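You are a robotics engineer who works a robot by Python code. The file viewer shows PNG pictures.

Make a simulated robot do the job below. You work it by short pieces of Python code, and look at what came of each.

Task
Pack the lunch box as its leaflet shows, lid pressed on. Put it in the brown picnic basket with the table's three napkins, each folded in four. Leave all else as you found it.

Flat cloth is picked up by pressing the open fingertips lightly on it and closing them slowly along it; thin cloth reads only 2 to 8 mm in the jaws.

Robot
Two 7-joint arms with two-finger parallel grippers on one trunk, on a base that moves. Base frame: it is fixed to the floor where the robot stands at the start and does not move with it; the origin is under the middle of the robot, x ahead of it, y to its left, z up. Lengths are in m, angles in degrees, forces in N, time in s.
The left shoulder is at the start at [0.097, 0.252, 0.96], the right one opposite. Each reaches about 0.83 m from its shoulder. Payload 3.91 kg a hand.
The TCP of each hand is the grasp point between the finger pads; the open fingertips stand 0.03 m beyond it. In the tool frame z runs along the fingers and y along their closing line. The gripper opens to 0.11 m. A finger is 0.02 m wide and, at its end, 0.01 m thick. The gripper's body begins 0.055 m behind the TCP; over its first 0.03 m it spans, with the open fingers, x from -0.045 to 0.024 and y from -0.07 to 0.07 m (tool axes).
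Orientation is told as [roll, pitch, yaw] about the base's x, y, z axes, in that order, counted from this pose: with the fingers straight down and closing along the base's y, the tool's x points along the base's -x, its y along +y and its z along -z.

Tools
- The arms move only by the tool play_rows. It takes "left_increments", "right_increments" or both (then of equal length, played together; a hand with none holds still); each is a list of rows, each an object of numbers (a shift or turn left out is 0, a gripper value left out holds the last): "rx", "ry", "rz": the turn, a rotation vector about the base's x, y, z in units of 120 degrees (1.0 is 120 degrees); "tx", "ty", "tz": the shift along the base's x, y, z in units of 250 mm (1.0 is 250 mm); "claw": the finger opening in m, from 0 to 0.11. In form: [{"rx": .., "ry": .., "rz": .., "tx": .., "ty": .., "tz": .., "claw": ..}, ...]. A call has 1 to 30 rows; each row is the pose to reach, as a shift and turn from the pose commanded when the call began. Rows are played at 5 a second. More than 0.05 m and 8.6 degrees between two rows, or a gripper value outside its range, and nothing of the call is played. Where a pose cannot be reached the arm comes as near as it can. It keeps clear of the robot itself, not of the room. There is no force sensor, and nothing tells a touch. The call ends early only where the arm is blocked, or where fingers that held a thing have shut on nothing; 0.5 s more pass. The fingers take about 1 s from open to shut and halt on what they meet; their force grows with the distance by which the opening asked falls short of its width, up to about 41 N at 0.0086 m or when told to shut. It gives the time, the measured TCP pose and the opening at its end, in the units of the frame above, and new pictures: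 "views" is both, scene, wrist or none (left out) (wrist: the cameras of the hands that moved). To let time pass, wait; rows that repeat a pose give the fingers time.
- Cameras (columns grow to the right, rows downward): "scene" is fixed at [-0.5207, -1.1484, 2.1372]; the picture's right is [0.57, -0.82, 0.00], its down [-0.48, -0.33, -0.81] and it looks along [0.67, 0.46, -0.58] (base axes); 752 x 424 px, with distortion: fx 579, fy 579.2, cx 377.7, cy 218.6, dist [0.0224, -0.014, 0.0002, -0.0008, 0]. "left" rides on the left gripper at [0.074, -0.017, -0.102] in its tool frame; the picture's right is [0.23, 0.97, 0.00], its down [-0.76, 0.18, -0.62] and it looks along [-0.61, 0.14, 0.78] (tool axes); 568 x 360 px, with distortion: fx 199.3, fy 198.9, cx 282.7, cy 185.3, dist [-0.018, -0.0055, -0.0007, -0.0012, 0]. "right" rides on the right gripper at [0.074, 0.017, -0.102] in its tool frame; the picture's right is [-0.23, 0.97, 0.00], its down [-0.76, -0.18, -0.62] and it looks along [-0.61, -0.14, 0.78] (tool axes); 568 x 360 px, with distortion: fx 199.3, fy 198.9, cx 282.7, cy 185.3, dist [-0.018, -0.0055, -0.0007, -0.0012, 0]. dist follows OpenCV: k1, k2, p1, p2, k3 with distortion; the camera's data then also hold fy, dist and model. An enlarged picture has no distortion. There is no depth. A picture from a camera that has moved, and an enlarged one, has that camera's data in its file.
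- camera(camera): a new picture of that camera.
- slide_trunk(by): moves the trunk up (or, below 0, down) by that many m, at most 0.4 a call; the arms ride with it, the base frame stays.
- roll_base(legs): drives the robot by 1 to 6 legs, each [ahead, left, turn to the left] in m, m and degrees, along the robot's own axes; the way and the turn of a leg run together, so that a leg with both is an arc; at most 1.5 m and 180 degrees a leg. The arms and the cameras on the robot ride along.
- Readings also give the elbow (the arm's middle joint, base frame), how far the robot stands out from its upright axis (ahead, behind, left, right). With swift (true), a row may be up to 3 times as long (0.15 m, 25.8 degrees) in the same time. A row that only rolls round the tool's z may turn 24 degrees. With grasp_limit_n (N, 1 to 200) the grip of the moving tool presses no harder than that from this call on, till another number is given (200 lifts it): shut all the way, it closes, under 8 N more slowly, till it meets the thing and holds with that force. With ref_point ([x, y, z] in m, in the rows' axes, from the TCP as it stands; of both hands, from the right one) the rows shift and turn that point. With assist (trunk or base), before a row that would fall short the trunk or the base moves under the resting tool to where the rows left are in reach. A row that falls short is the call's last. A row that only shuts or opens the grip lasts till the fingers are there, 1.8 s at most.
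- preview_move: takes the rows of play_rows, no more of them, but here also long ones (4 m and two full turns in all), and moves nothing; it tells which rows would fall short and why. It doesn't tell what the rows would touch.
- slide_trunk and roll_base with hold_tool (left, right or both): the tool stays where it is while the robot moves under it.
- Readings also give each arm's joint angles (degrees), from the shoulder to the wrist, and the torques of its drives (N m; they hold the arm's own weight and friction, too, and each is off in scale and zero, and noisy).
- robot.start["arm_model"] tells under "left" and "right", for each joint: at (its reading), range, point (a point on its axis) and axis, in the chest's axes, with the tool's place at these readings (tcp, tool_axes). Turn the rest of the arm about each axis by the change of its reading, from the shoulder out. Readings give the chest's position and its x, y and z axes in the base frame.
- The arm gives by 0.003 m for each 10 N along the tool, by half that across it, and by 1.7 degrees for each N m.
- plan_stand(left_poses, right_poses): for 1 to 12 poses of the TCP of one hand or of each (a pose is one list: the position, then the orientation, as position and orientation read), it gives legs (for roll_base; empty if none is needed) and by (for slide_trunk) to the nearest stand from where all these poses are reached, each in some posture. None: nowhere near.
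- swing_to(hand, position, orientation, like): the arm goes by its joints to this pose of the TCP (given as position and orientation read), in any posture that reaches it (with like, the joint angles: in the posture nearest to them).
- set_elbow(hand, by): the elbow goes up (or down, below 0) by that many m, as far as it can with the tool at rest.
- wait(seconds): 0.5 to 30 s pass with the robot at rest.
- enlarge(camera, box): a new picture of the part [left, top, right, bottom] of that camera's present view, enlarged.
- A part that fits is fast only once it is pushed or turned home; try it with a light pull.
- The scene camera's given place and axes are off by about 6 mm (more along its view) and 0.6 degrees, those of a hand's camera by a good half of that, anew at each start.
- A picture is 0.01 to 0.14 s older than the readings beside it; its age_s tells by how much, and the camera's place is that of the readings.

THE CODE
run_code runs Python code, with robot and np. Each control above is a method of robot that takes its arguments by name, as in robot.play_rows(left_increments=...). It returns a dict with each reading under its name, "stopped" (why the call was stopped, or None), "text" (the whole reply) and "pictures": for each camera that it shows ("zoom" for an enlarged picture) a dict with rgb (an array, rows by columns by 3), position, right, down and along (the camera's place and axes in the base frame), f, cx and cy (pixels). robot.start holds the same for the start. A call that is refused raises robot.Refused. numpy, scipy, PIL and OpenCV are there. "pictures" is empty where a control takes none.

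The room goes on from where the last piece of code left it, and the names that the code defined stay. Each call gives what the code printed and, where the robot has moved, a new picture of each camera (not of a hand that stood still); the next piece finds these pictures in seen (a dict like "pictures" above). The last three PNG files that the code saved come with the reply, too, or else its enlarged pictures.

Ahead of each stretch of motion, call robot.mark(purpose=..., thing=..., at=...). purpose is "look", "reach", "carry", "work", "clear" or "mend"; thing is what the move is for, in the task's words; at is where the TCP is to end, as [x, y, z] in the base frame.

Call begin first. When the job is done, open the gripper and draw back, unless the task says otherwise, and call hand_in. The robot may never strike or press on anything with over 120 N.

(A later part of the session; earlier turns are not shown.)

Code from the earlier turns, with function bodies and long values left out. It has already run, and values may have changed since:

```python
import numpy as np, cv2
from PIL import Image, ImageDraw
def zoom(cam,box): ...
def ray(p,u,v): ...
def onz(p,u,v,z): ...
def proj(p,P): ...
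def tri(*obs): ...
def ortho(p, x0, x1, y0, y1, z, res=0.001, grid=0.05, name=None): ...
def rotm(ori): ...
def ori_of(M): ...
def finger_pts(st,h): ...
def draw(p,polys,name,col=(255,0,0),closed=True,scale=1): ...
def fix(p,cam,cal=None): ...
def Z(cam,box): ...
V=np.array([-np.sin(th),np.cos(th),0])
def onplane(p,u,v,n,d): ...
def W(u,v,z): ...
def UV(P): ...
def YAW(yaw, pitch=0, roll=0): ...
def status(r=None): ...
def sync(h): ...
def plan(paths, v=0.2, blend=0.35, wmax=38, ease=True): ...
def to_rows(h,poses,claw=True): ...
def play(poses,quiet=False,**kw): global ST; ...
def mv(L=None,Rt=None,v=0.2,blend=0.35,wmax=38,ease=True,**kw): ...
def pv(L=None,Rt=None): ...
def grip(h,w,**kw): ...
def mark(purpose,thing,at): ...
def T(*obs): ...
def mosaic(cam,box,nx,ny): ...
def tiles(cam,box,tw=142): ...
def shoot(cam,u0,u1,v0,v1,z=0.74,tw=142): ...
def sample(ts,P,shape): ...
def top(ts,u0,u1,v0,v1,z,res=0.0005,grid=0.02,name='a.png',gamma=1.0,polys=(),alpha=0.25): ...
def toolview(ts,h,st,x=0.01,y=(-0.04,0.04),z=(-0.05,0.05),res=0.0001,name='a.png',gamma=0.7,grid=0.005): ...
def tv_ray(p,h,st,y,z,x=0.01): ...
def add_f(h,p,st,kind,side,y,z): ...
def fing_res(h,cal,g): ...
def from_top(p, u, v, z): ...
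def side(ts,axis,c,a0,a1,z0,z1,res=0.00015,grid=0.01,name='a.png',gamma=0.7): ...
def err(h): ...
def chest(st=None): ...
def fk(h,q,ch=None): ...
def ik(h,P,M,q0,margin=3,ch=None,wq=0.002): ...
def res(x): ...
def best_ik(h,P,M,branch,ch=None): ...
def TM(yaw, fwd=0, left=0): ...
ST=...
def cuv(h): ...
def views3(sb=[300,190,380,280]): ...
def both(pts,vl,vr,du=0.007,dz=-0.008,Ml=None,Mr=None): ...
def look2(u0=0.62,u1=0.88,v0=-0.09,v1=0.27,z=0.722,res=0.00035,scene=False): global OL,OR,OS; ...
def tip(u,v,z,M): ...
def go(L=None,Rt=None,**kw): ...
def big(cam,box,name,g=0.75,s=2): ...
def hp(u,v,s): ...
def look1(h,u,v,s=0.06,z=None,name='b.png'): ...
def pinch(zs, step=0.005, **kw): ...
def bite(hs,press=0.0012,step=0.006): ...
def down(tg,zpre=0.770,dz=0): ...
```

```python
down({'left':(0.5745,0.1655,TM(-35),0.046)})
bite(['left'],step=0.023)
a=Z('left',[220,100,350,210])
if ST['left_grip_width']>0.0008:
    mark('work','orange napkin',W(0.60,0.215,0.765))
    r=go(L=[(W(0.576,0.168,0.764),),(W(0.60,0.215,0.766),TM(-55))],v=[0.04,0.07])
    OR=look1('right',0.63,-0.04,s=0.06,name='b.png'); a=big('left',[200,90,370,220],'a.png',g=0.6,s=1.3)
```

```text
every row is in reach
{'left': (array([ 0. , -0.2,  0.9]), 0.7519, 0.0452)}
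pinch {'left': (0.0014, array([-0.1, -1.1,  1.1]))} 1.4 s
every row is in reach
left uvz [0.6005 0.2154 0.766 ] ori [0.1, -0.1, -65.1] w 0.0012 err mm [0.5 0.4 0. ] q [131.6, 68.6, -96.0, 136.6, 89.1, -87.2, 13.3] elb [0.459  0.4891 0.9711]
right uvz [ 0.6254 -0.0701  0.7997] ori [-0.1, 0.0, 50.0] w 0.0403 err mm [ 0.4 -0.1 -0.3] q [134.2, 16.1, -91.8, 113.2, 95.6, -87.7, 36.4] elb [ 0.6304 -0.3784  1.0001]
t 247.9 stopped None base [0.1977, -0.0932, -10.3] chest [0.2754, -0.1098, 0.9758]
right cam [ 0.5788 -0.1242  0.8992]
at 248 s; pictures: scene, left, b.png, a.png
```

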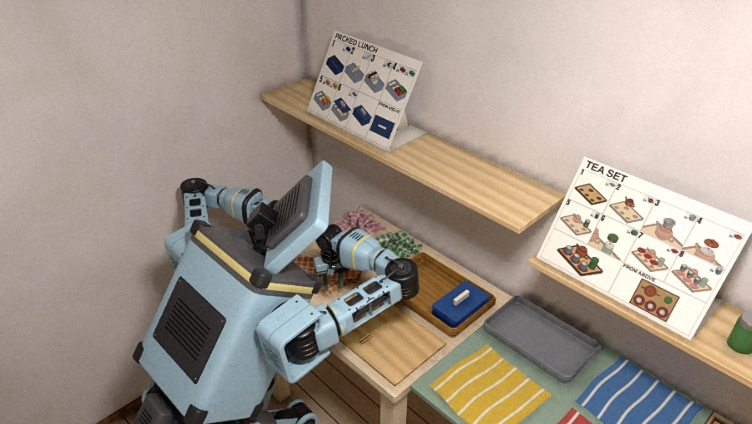

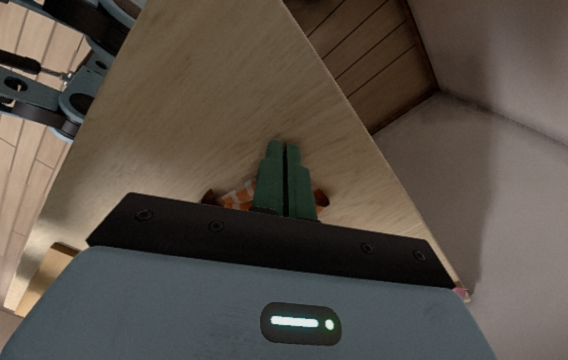

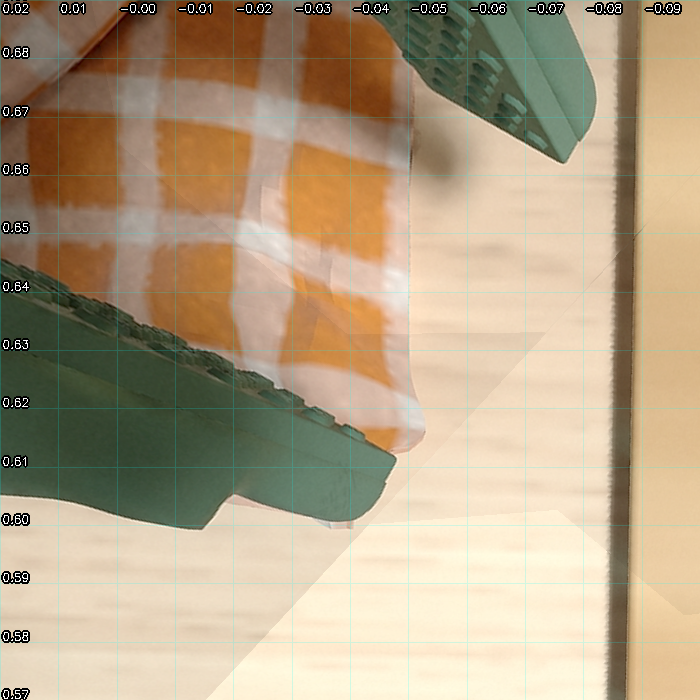

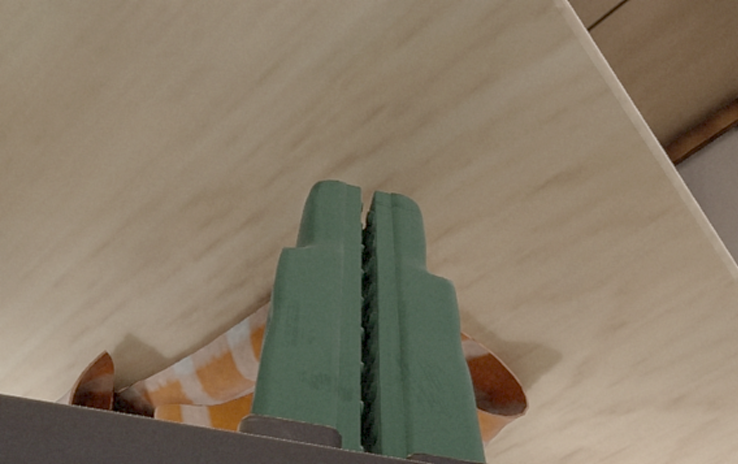

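```python
mark('reach','orange napkin',W(0.606,-0.038,0.748))
r=go(Rt=[(W(0.606,-0.038,0.772),TM(35),0.046)],v=0.08,quiet=True)
OR=look1('right',0.615,-0.035,s=0.04,name='b.png')
```

```text
every row is in reach
right cam [ 0.5422 -0.0665  0.8713]
at 249 s; pictures: scene, right, b.png
```

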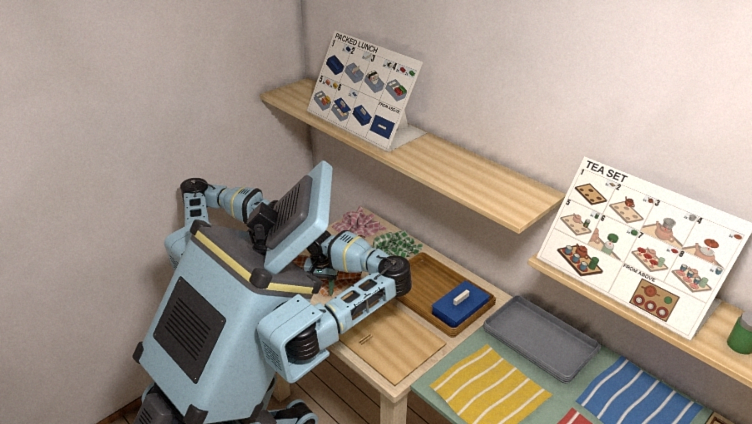

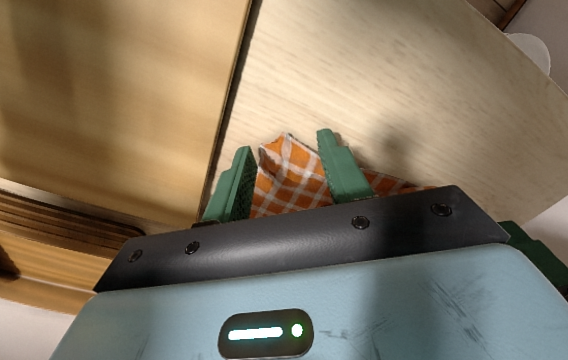

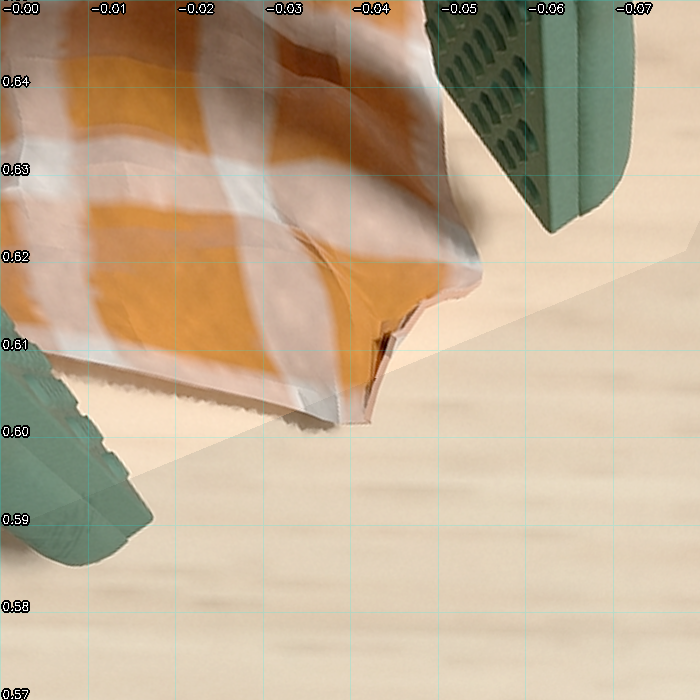

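```python
down({'right':(0.612,-0.043,TM(45),0.052)},zpre=0.765)
bite(['right'],step=0.026)
assert ST['right_grip_width']>0.0008
Lp=[(W(0.604,0.214,0.78),),(W(0.655,0.211,0.90),TM(-75)),(W(0.655,0.211,1.04),TM(-85))]
Rp=[(W(0.613,-0.043,0.772),),(W(0.66,-0.044,0.896),TM(70)),(W(0.662,-0.044,1.036),TM(85,-4))]
mark('work','orange napkin',Rp[-1][0])
r=go(L=Lp,Rt=Rp,v=[0.05,0.11,0.12])
c=Z('scene',[280,200,380,290]);a=Z('left',[190,50,380,220]);b=Z('right',[190,50,380,220])
```

```text
every row is in reach
{'right': (array([0.5, 0.1, 2.3]), 0.7488, 0.0522)}
pinch {'right': (0.002, array([-0.4,  1.6,  1.1]))} 1.7 s
every row is in reach
left uvz [0.6547 0.2109 1.0404] ori [0.1, -0.1, -94.9] w 0.0012 err mm [-0.3 -0.1  0.4] q [158.4, 52.3, -80.8, 104.9, 119.2, -115.8, -23.5] elb [0.502  0.4359 1.0831]
right uvz [ 0.6617 -0.0441  1.0359] ori [4.0, 0.8, 75.3] w 0.002 err mm [-0.3 -0.1 -0.1] q [151.4, 5.6, -73.7, 80.3, 115.9, -112.0, -2.0] elb [ 0.6064 -0.3185  1.105 ]
t 255.6 stopped None base [0.1977, -0.0932, -10.3] chest [0.2754, -0.1097, 0.9751]
at 256 s; pictures: scene, right, left, 950_zoom.png, 951_zoom.png, 952_zoom.png
```

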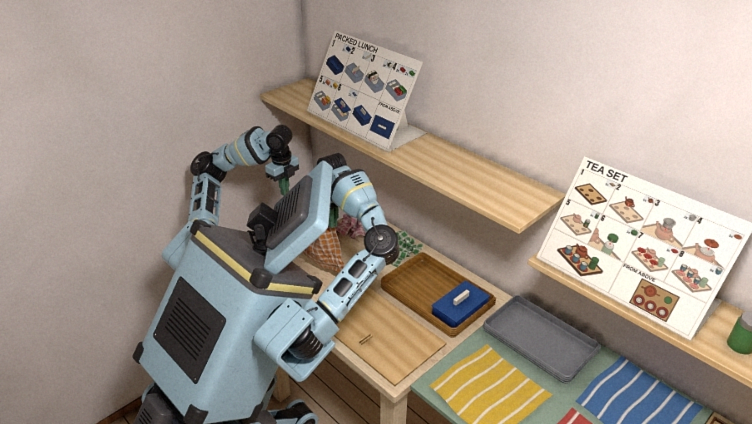

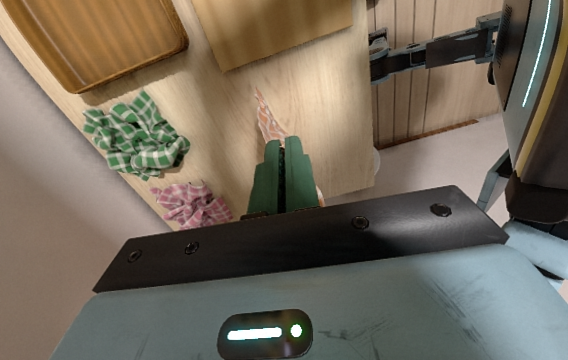

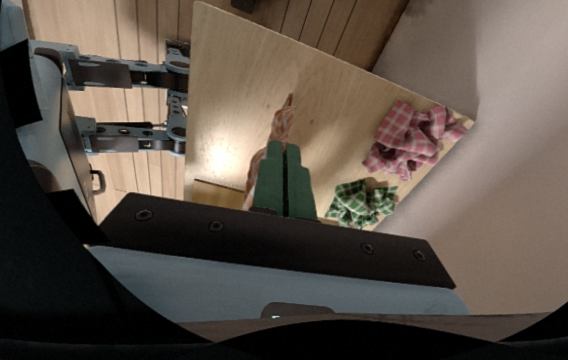

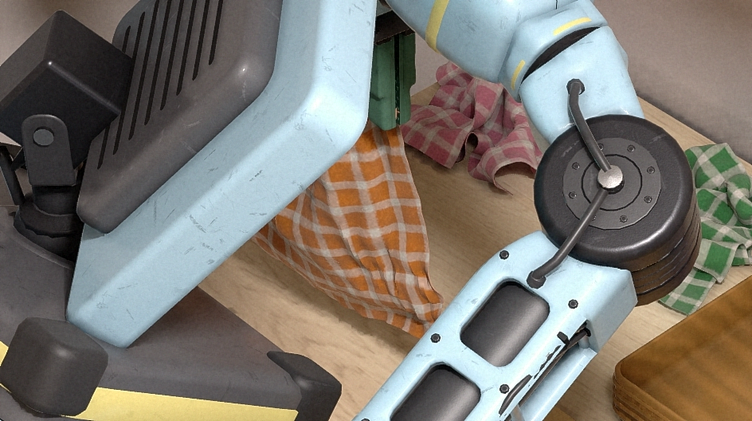

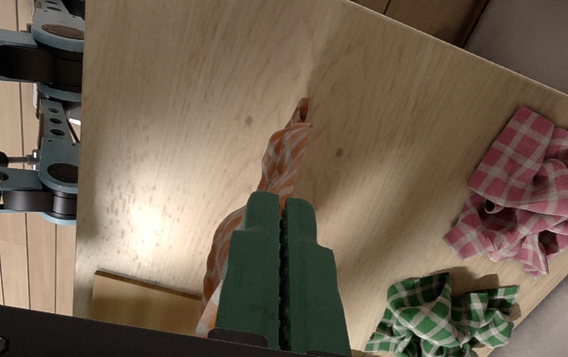

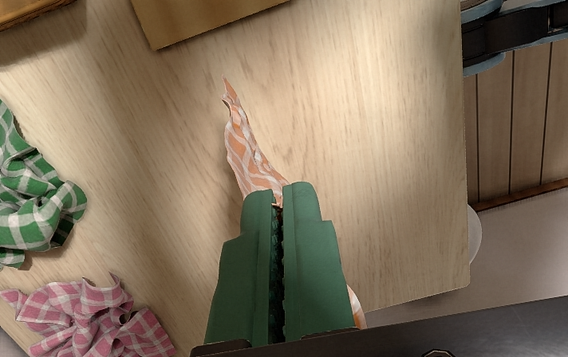

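```python
a=big('left',[235,75,335,215],'a.png',g=0.6,s=1.5);b=big('right',[235,75,335,215],'b.png',s=1.5);c=big('scene',[305,215,360,285],'c.png',s=1.3)
```

```text
at 257 s; pictures: a.png, b.png, c.png
```

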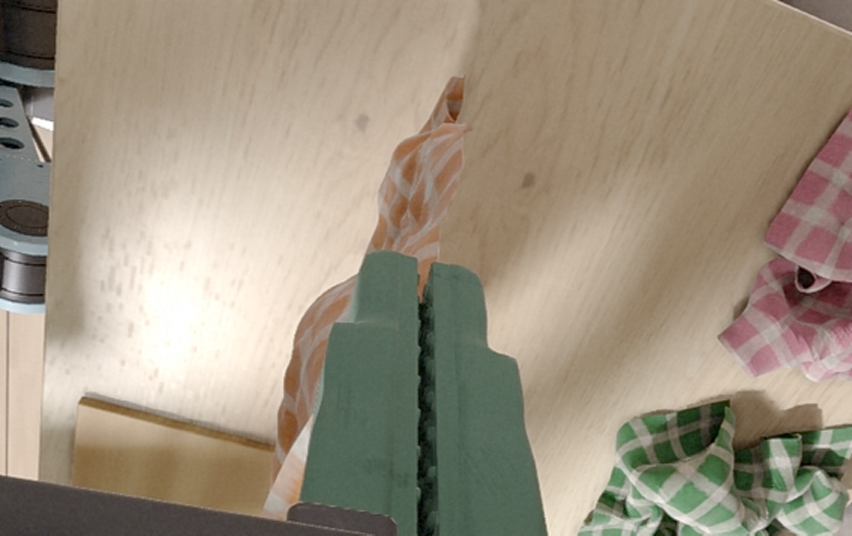

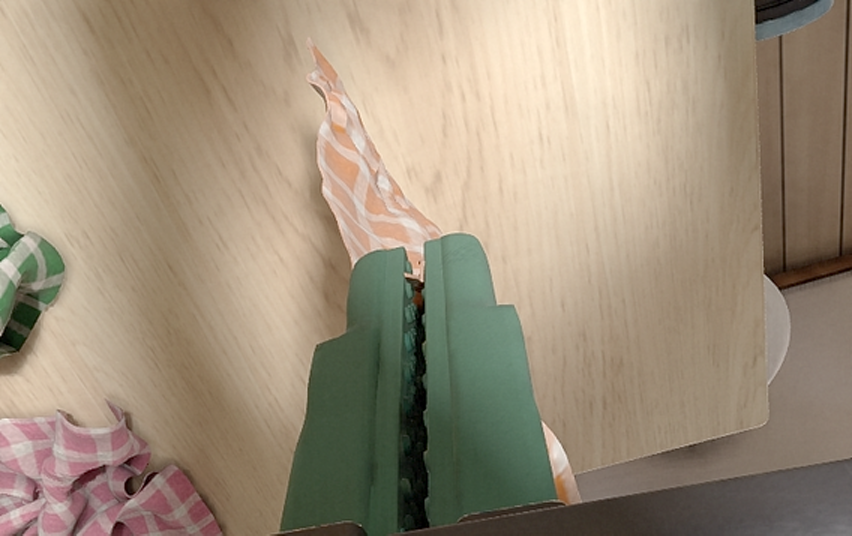

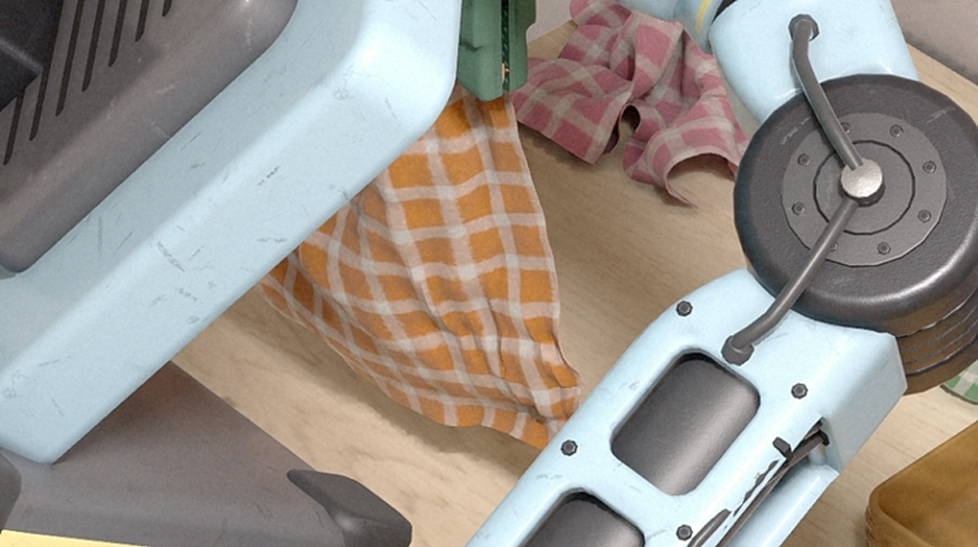

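```python
print(T((b,*hp(308,75,1.5)),(c,*hp(583,380,1.3))))
print(T((b,*hp(318,150,1.5)),(c,*hp(560,290,1.3))))
for z in (0.72,0.74,0.76): print(z,UV(onz(b,*hp(310,38,1.5),z)),UV(onz(a,*hp(460,76,1.5),z)),UV(onz(c,*hp(545,447,1.3),z)),UV(onz(c,*hp(440,425,1.3),z)),UV(onz(c,*hp(300,325,1.3),z)))
```

```text
(array([ 0.6882, -0.0552,  0.8315]), array([1.2, 1.2]))
(array([ 0.6891, -0.0402,  0.8735]), array([0.7, 0.7]))
0.72 [ 0.6958 -0.0507  0.72  ] [0.6873 0.1891 0.72  ] [0.7274 0.0216 0.72  ] [0.7023 0.0682 0.72  ] [0.7019 0.1722 0.72  ]
0.74 [ 0.6936 -0.0537  0.74  ] [0.6847 0.1935 0.74  ] [0.7127 0.0041 0.74  ] [0.688 0.05  0.74 ] [0.6876 0.1525 0.74  ]
0.76 [ 0.6914 -0.0566  0.76  ] [0.6821 0.1979 0.76  ] [ 0.698  -0.0134  0.76  ] [0.6737 0.0318 0.76  ] [0.6732 0.1329 0.76  ]
at 257 s; pictures: none, as the robot has not moved
```

```python
status()
```

```text
left uvz [0.6547 0.2109 1.0404] ori [0.1, -0.1, -94.9] w 0.0012 err mm [-0.3 -0.1  0.4] q [158.4, 52.3, -80.8, 104.9, 119.2, -115.8, -23.5] elb [0.502  0.4359 1.0831]
right uvz [ 0.6617 -0.0441  1.0359] ori [4.0, 0.8, 75.3] w 0.002 err mm [-0.3 -0.1 -0.1] q [151.4, 5.6, -73.7, 80.3, 115.9, -112.0, -2.0] elb [ 0.6064 -0.3185  1.105 ]
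t 255.6 stopped None base [0.1977, -0.0932, -10.3] chest [0.2754, -0.1097, 0.9751]
at 257 s; pictures: none, as the robot has not moved
```

```python
for c,n in (('scene','a.png'),('left','b.png'),('right','c.png')):
    p=robot.camera(camera=c)['pictures'][c]
    Image.fromarray(cv2.resize(p['rgb'],None,fx=2,fy=2,interpolation=cv2.INTER_CUBIC)).save(n)
```

```text
at 257 s; pictures: a.png, b.png, c.png
```

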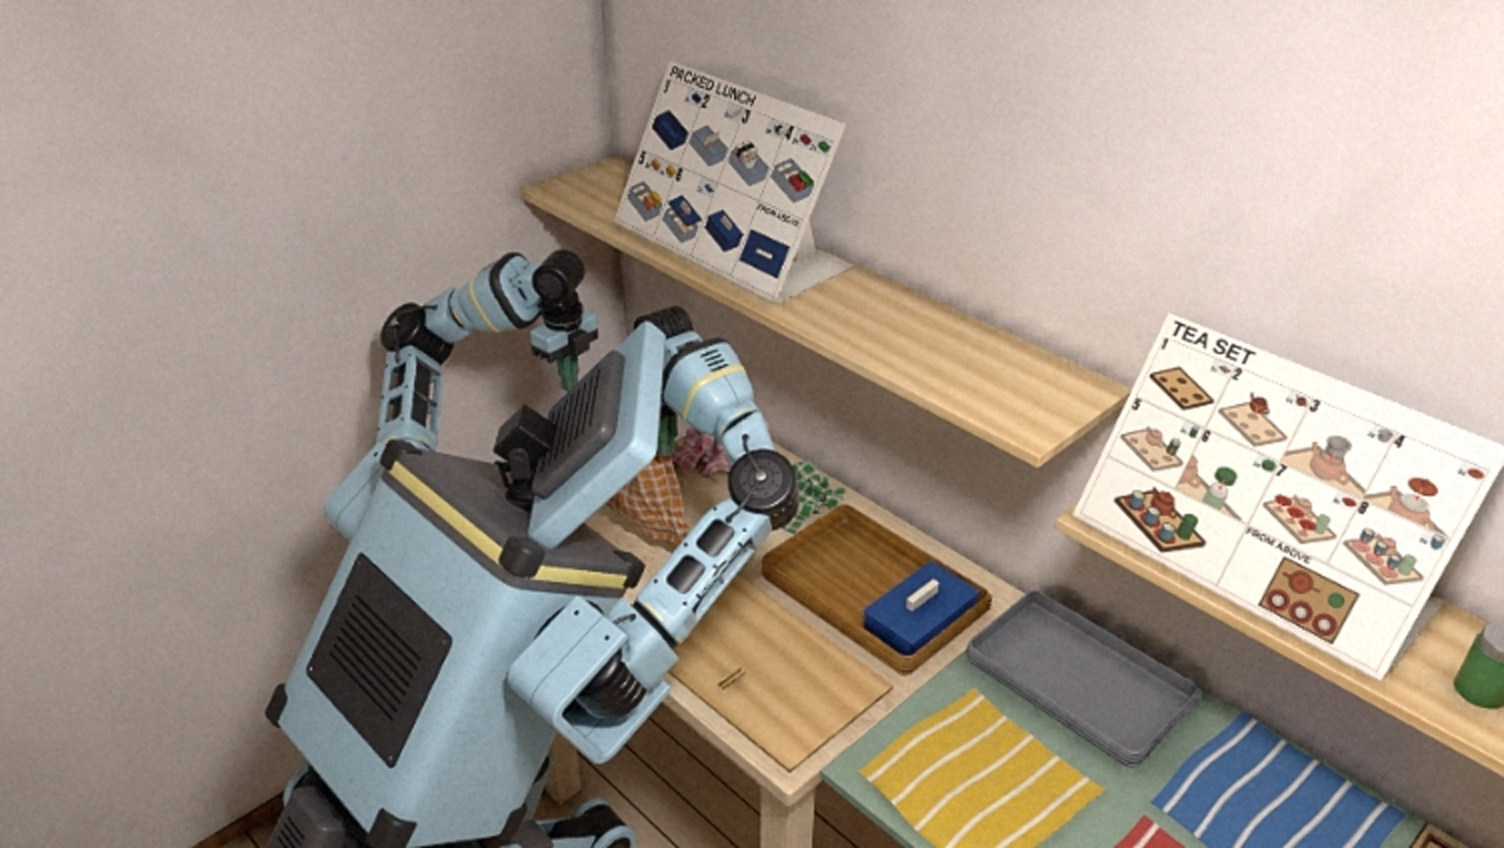

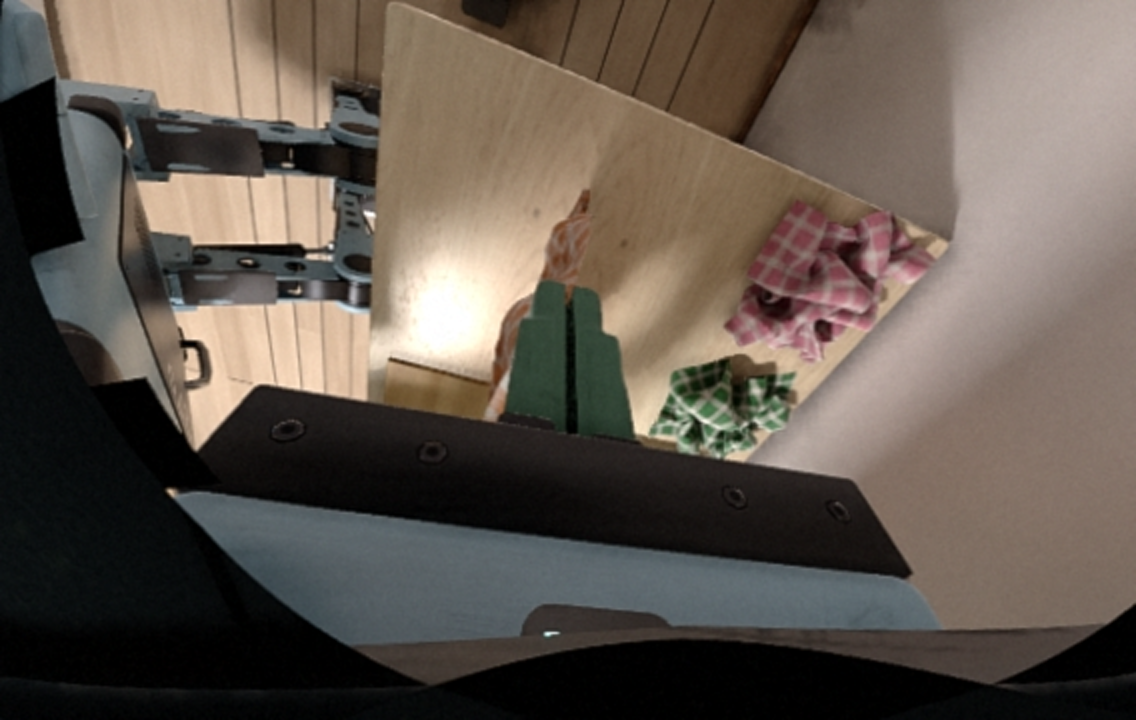

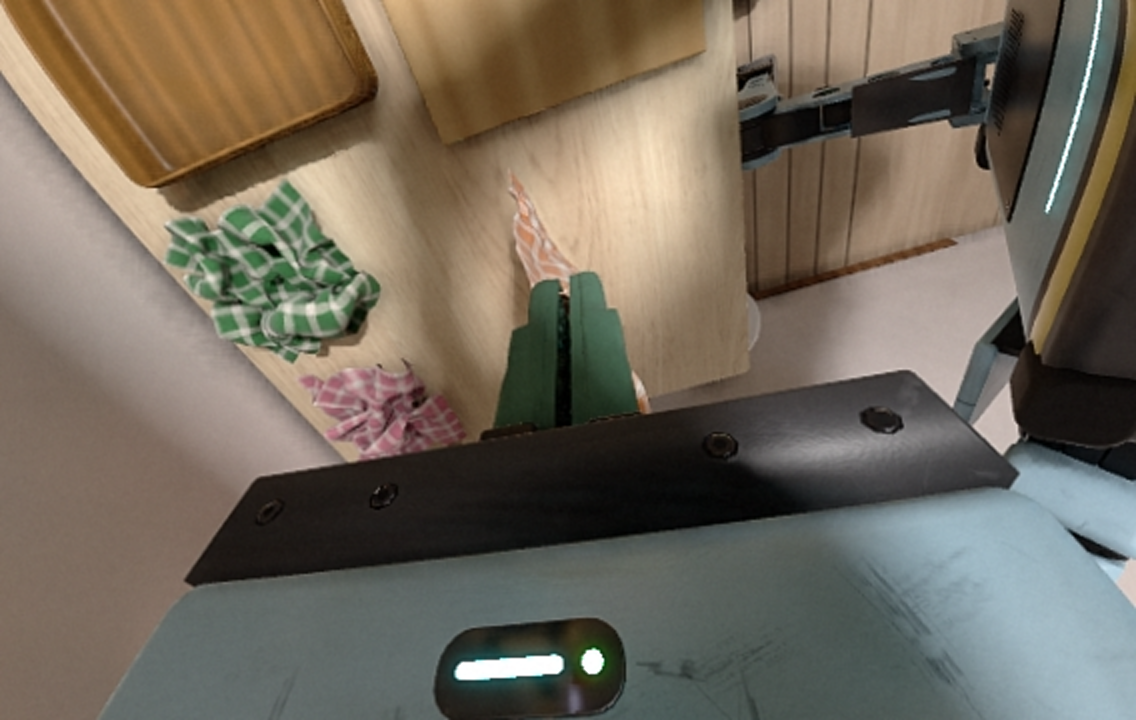

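```python
pc=big('scene',[285,205,365,290],'c.png',0.8,2)
pa=big('left',[240,70,330,160],'a.png',0.8,2)
pb=big('right',[220,65,310,155],'b.png',0.8,2)
print(pc['rgb'].shape,pa['rgb'].shape,pb['rgb'].shape)
```

```text
(421, 752, 3) (357, 568, 3) (357, 568, 3)
at 257 s; pictures: c.png, a.png, b.png
```

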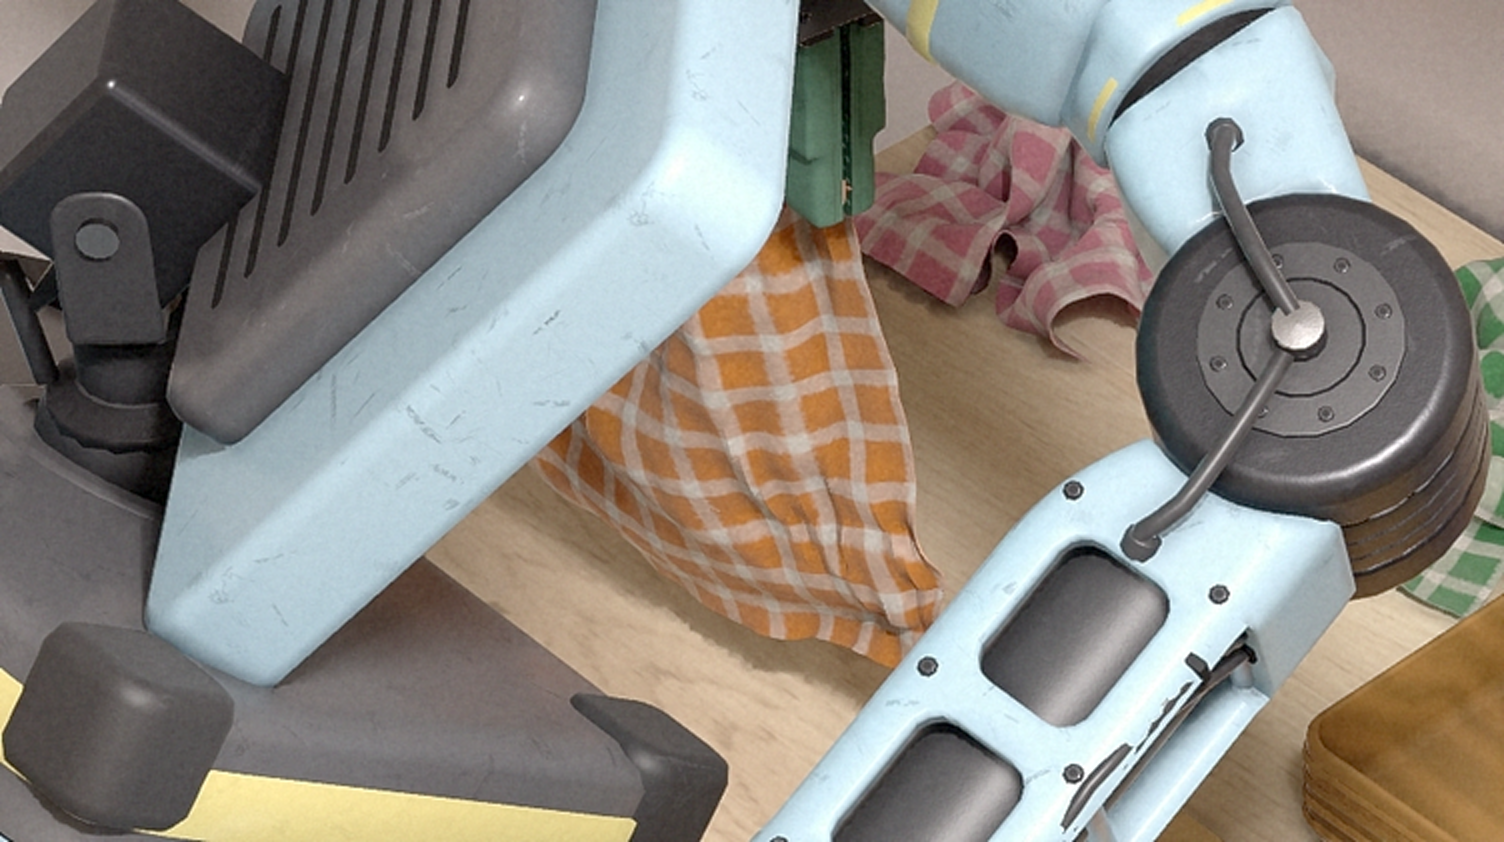

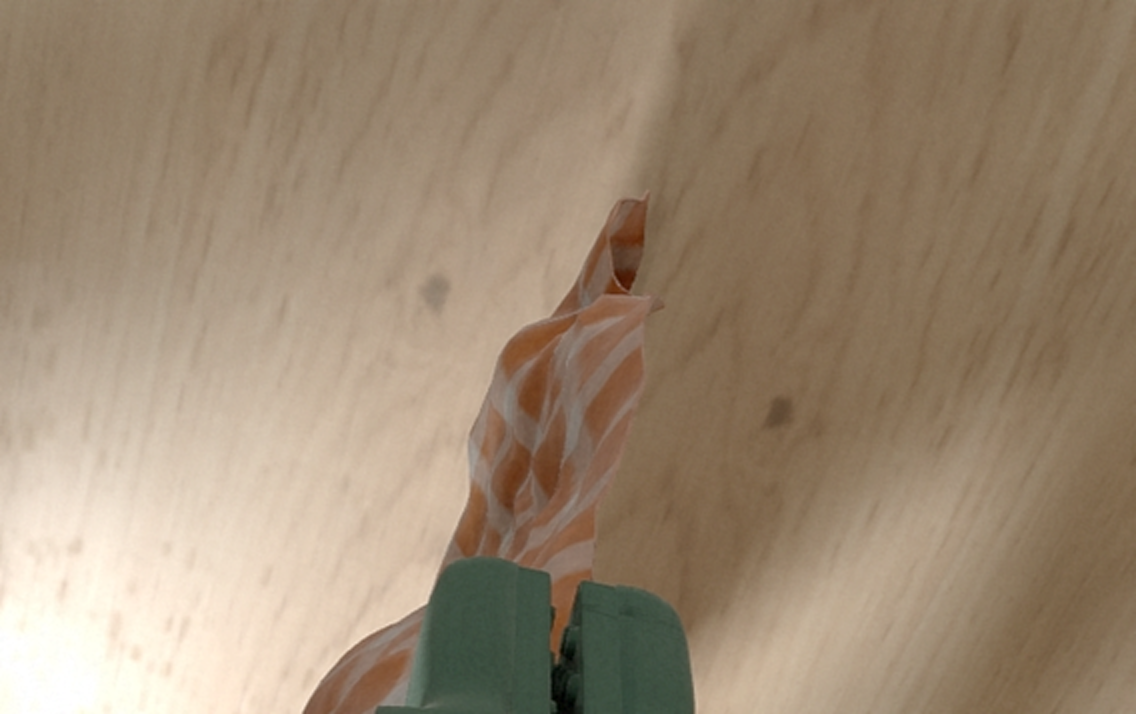

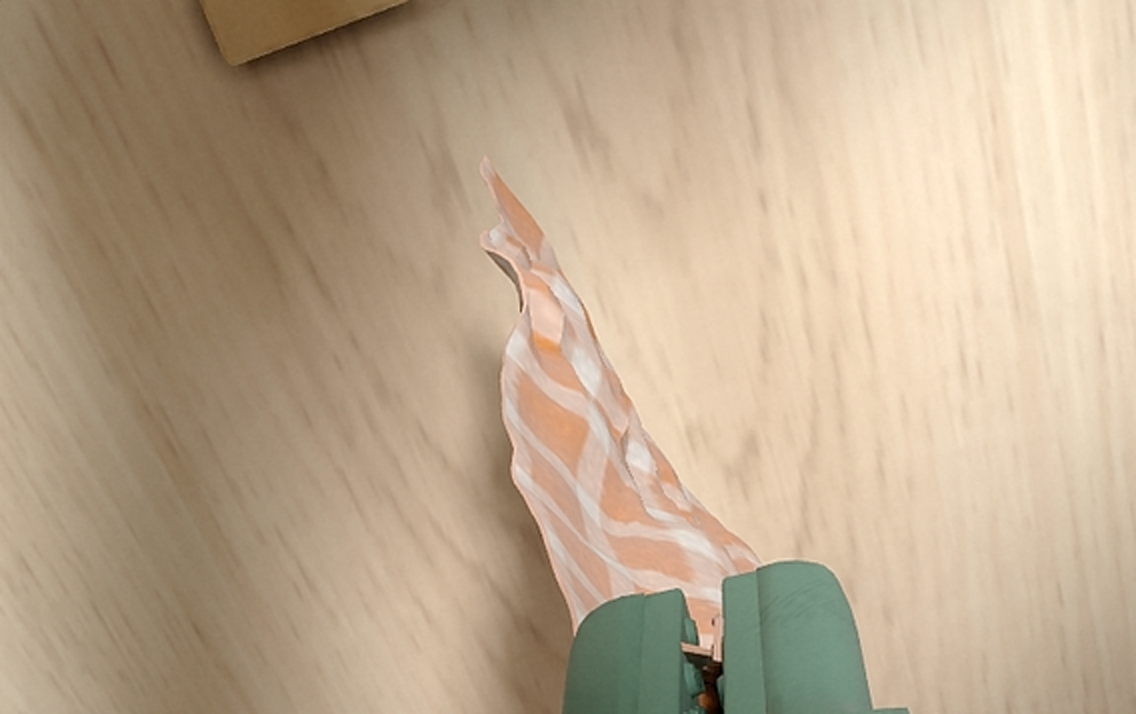

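```python
for z in (0.73,0.75,0.77):
    print(z,'L',UV(onz(pa,*hp(648,192,2),z)),'R',UV(onz(pb,*hp(487,157,2),z)))
    print('   ',[tuple(np.round(UV(onz(pc,*hp(x,y,2),z))[:2],3)) for x,y in [(530,470),(600,530),(700,600),(790,640),(900,668)]])
# right edge of the cloth by the scene camera on planes v=const
for v in (-0.04,-0.055):
    print(v,[tuple(np.round(UV(onplane(pc,*hp(x,y,2),V,v))[[0,2]],3)) for x,y in [(858,230),(880,320),(910,440),(918,540),(942,590)]])
print([tuple(np.round(UV(onplane(pb,*hp(x,y,2),V,-0.05))[[0,2]],3)) for x,y in [(572,620),(515,480),(503,370),(522,310),(482,240),(487,157)]])
print(UV(pb['position']),UV(pa['position']))
```

```text
0.73 L [0.6879 0.1932 0.73  ] R [ 0.6946 -0.0524  0.73  ]
    [(np.float64(0.695), np.float64(0.197)), (np.float64(0.691), np.float64(0.15)), (np.float64(0.692), np.float64(0.092)), (np.float64(0.701), np.float64(0.052)), (np.float64(0.72), np.float64(0.011))]
0.75 L [0.6852 0.1975 0.75  ] R [ 0.6924 -0.0554  0.75  ]
    [(np.float64(0.68), np.float64(0.177)), (np.float64(0.677), np.float64(0.131)), (np.float64(0.678), np.float64(0.074)), (np.float64(0.687), np.float64(0.033)), (np.float64(0.705), np.float64(-0.006))]
0.77 L [0.6825 0.2018 0.77  ] R [ 0.6902 -0.0583  0.77  ]
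    [(np.float64(0.666), np.float64(0.157)), (np.float64(0.663), np.float64(0.111)), (np.float64(0.663), np.float64(0.055)), (np.float64(0.672), np.float64(0.015)), (np.float64(0.691), np.float64(-0.024))]
-0.04 [(np.float64(0.667), np.float64(0.987)), (np.float64(0.675), np.float64(0.945)), (np.float64(0.686), np.float64(0.887)), (np.float64(0.688), np.float64(0.841)), (np.float64(0.698), np.float64(0.812))]
-0.055 [(np.float64(0.655), np.float64(1.002)), (np.float64(0.662), np.float64(0.961)), (np.float64(0.673), np.float64(0.903)), (np.float64(0.675), np.float64(0.858)), (np.float64(0.685), np.float64(0.829))]
[(np.float64(0.674), np.float64(0.992)), (np.float64(0.681), np.float64(0.947)), (np.float64(0.685), np.float64(0.898)), (np.float64(0.683), np.float64(0.868)), (np.float64(0.693), np.float64(0.804)), (np.float64(0.696), np.float64(0.714))]
[ 0.6497 -0.1126  1.1368] [0.6323 0.2819 1.143 ]
at 257 s; pictures: none, as the robot has not moved
```

```python
ML=TM(-85); MR=TM(85)
mark('work','orange napkin',W(0.75,0.211,0.975))
go(L=[(W(0.705,0.211,1.015),ML),(W(0.75,0.211,0.975),ML)],Rt=[(W(0.711,-0.044,1.011),MR),(W(0.756,-0.044,0.971),MR)],v=0.09)
pc=big('scene',[285,205,365,290],'c.png',0.8,2)
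look2(0.62,0.82,-0.09,0.27)
```

```text
every row is in reach
left uvz [0.7504 0.2107 0.9745] ori [0.1, -0.1, -94.9] w 0.0012 err mm [ 0.4 -0.3 -0.5] q [150.2, 46.7, -87.3, 92.6, 106.9, -107.9, -35.6] elb [0.5399 0.412  1.0609]
right uvz [ 0.7565 -0.0437  0.9704] ori [-0.3, 0.4, 75.2] w 0.002 err mm [ 0.5  0.3 -0.6] q [145.6, 3.5, -80.8, 69.0, 103.1, -105.9, -16.8] elb [ 0.6203 -0.3049  1.071 ]
t 258.8 stopped None base [0.1977, -0.0932, -10.3] chest [0.2755, -0.11, 0.976]
cams [0.7273 0.2819 1.0775] [ 0.7364 -0.1122  1.0706]
at 259 s; pictures: scene, right, left, c.png, a.png, b.png
```

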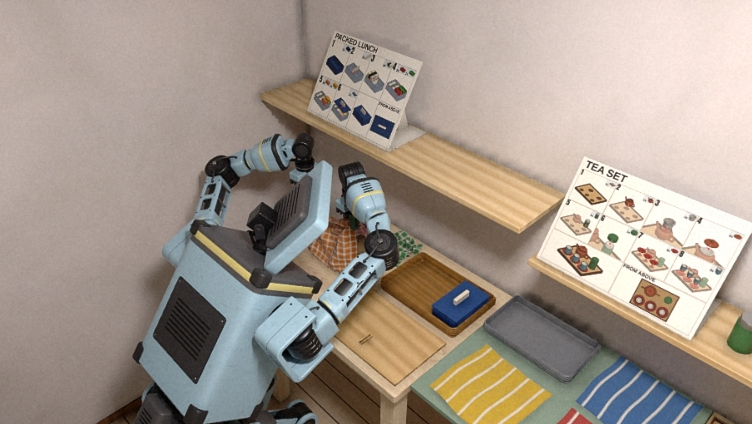

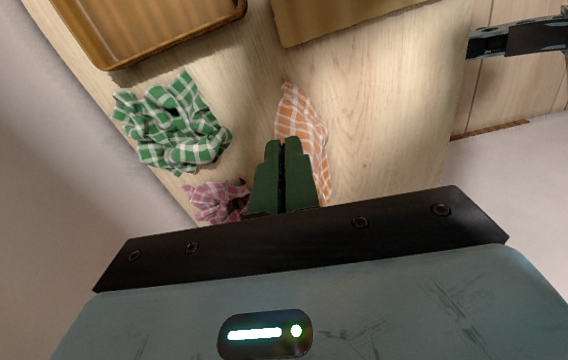

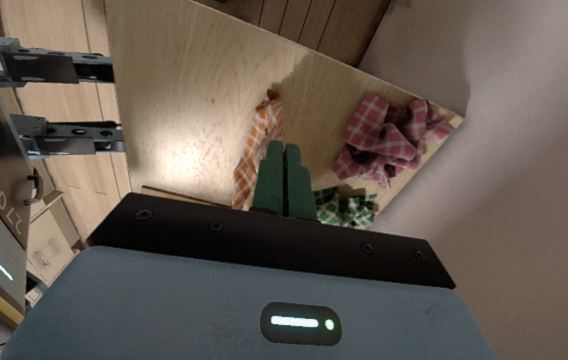

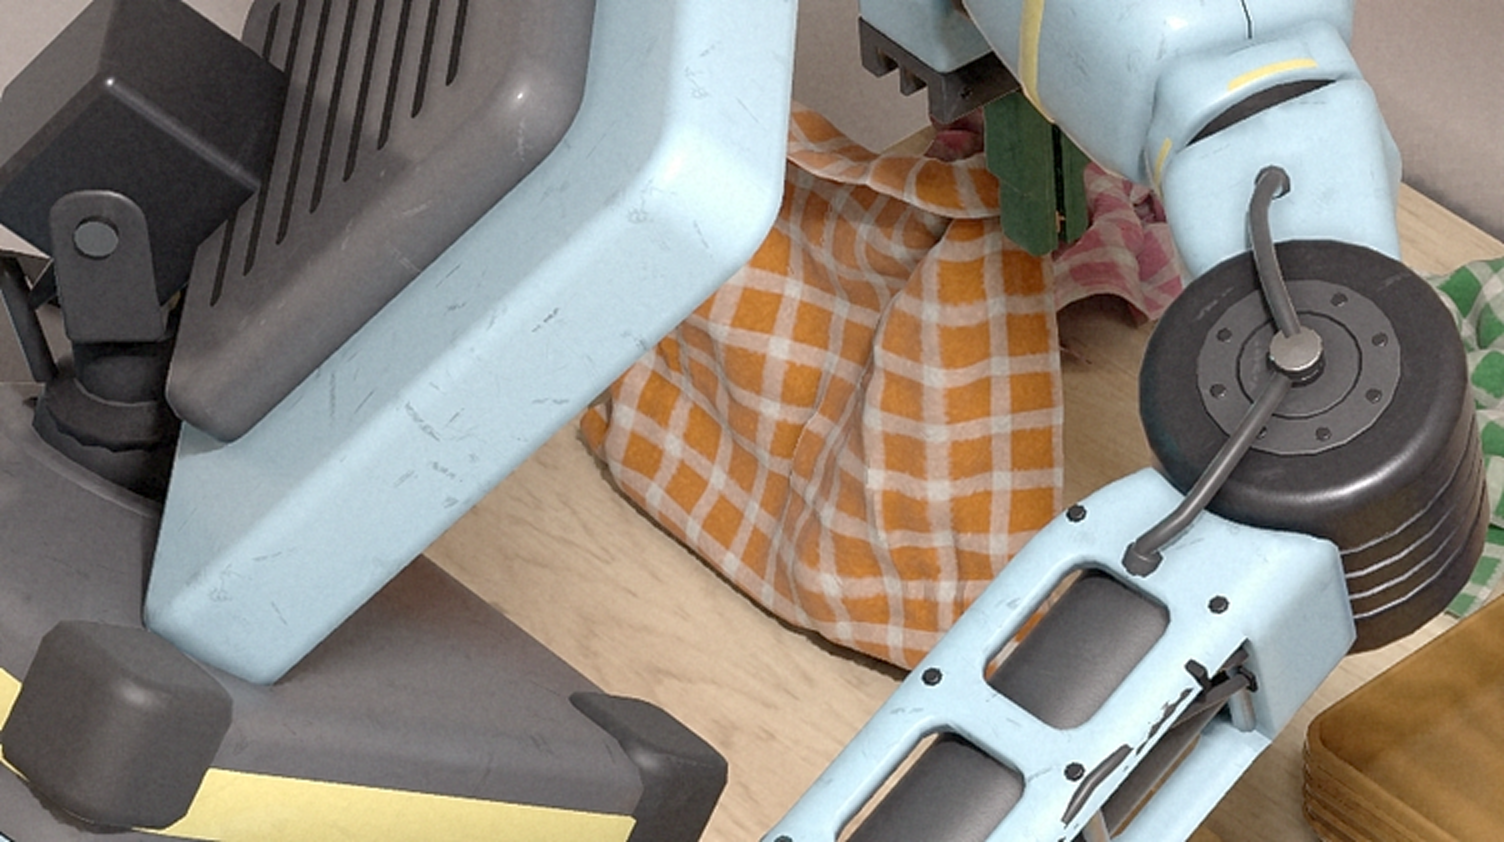

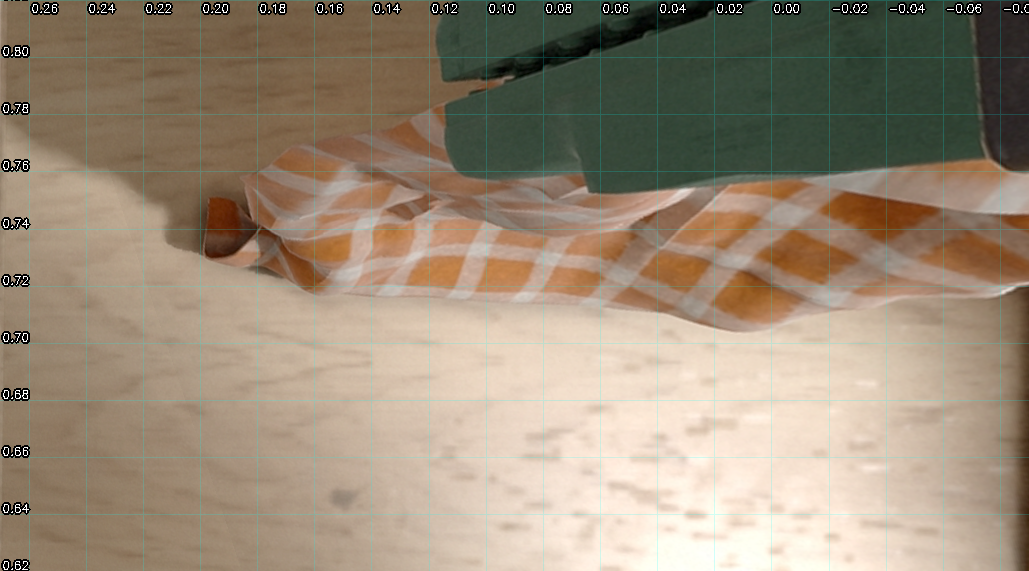

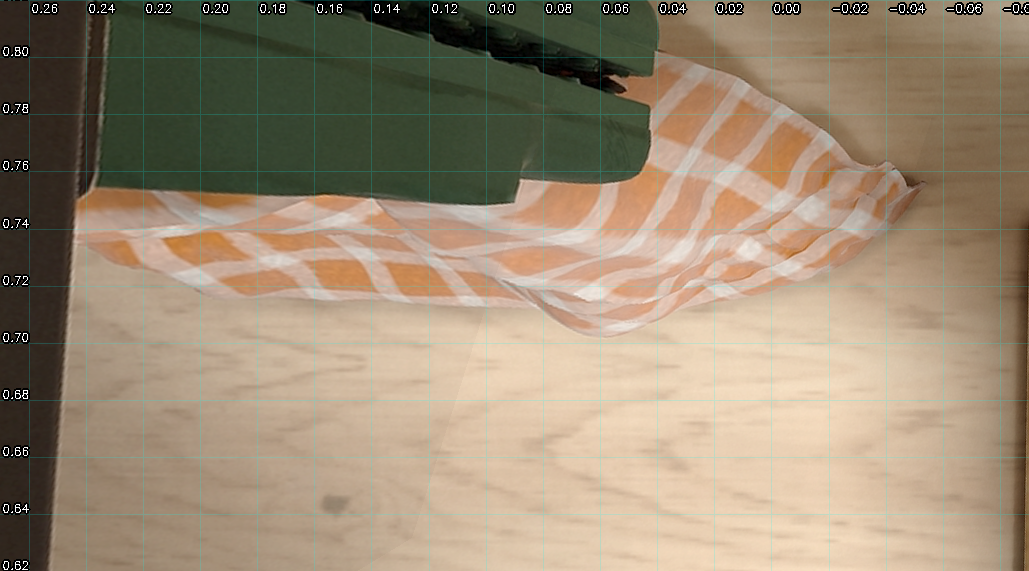

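```python
def two(pts,vl=0.211,vr=-0.044,ML=TM(-85),MR=TM(85),du=0.006,dz=-0.004):
    return dict(L=[(W(u,vl,z),ML) for u,z in pts],Rt=[(W(u+du,vr,z+dz),MR) for u,z in pts])
mark('work','orange napkin',W(0.67,0.211,0.945))
go(**two([(0.772,1.045),(0.745,1.012),(0.705,0.978),(0.67,0.945)]),v=0.10)
pc=big('scene',[285,205,365,290],'c.png',0.8,2)
look2(0.62,0.86,-0.09,0.27)
```

```text
every row is in reach
left uvz [0.6707 0.211  0.9443] ori [0.1, -0.2, -94.9] w 0.0012 err mm [ 0.7 -0.  -0.7] q [149.3, 56.9, -85.4, 113.6, 110.4, -105.4, -24.4] elb [0.501  0.4529 1.0419]
right uvz [ 0.6758 -0.0444  0.9401] ori [-0.1, 0.1, 75.0] w 0.002 err mm [-0.2 -0.4 -0.9] q [145.9, 9.8, -82.6, 92.2, 108.4, -99.5, -0.3] elb [ 0.6198 -0.3416  1.0711]
t 262.2 stopped None base [0.1977, -0.0932, -10.3] chest [0.2755, -0.1099, 0.9755]
cams [0.6477 0.2823 1.0476] [ 0.6561 -0.1134  1.0403]
at 263 s; pictures: scene, right, left, c.png, a.png, b.png
```

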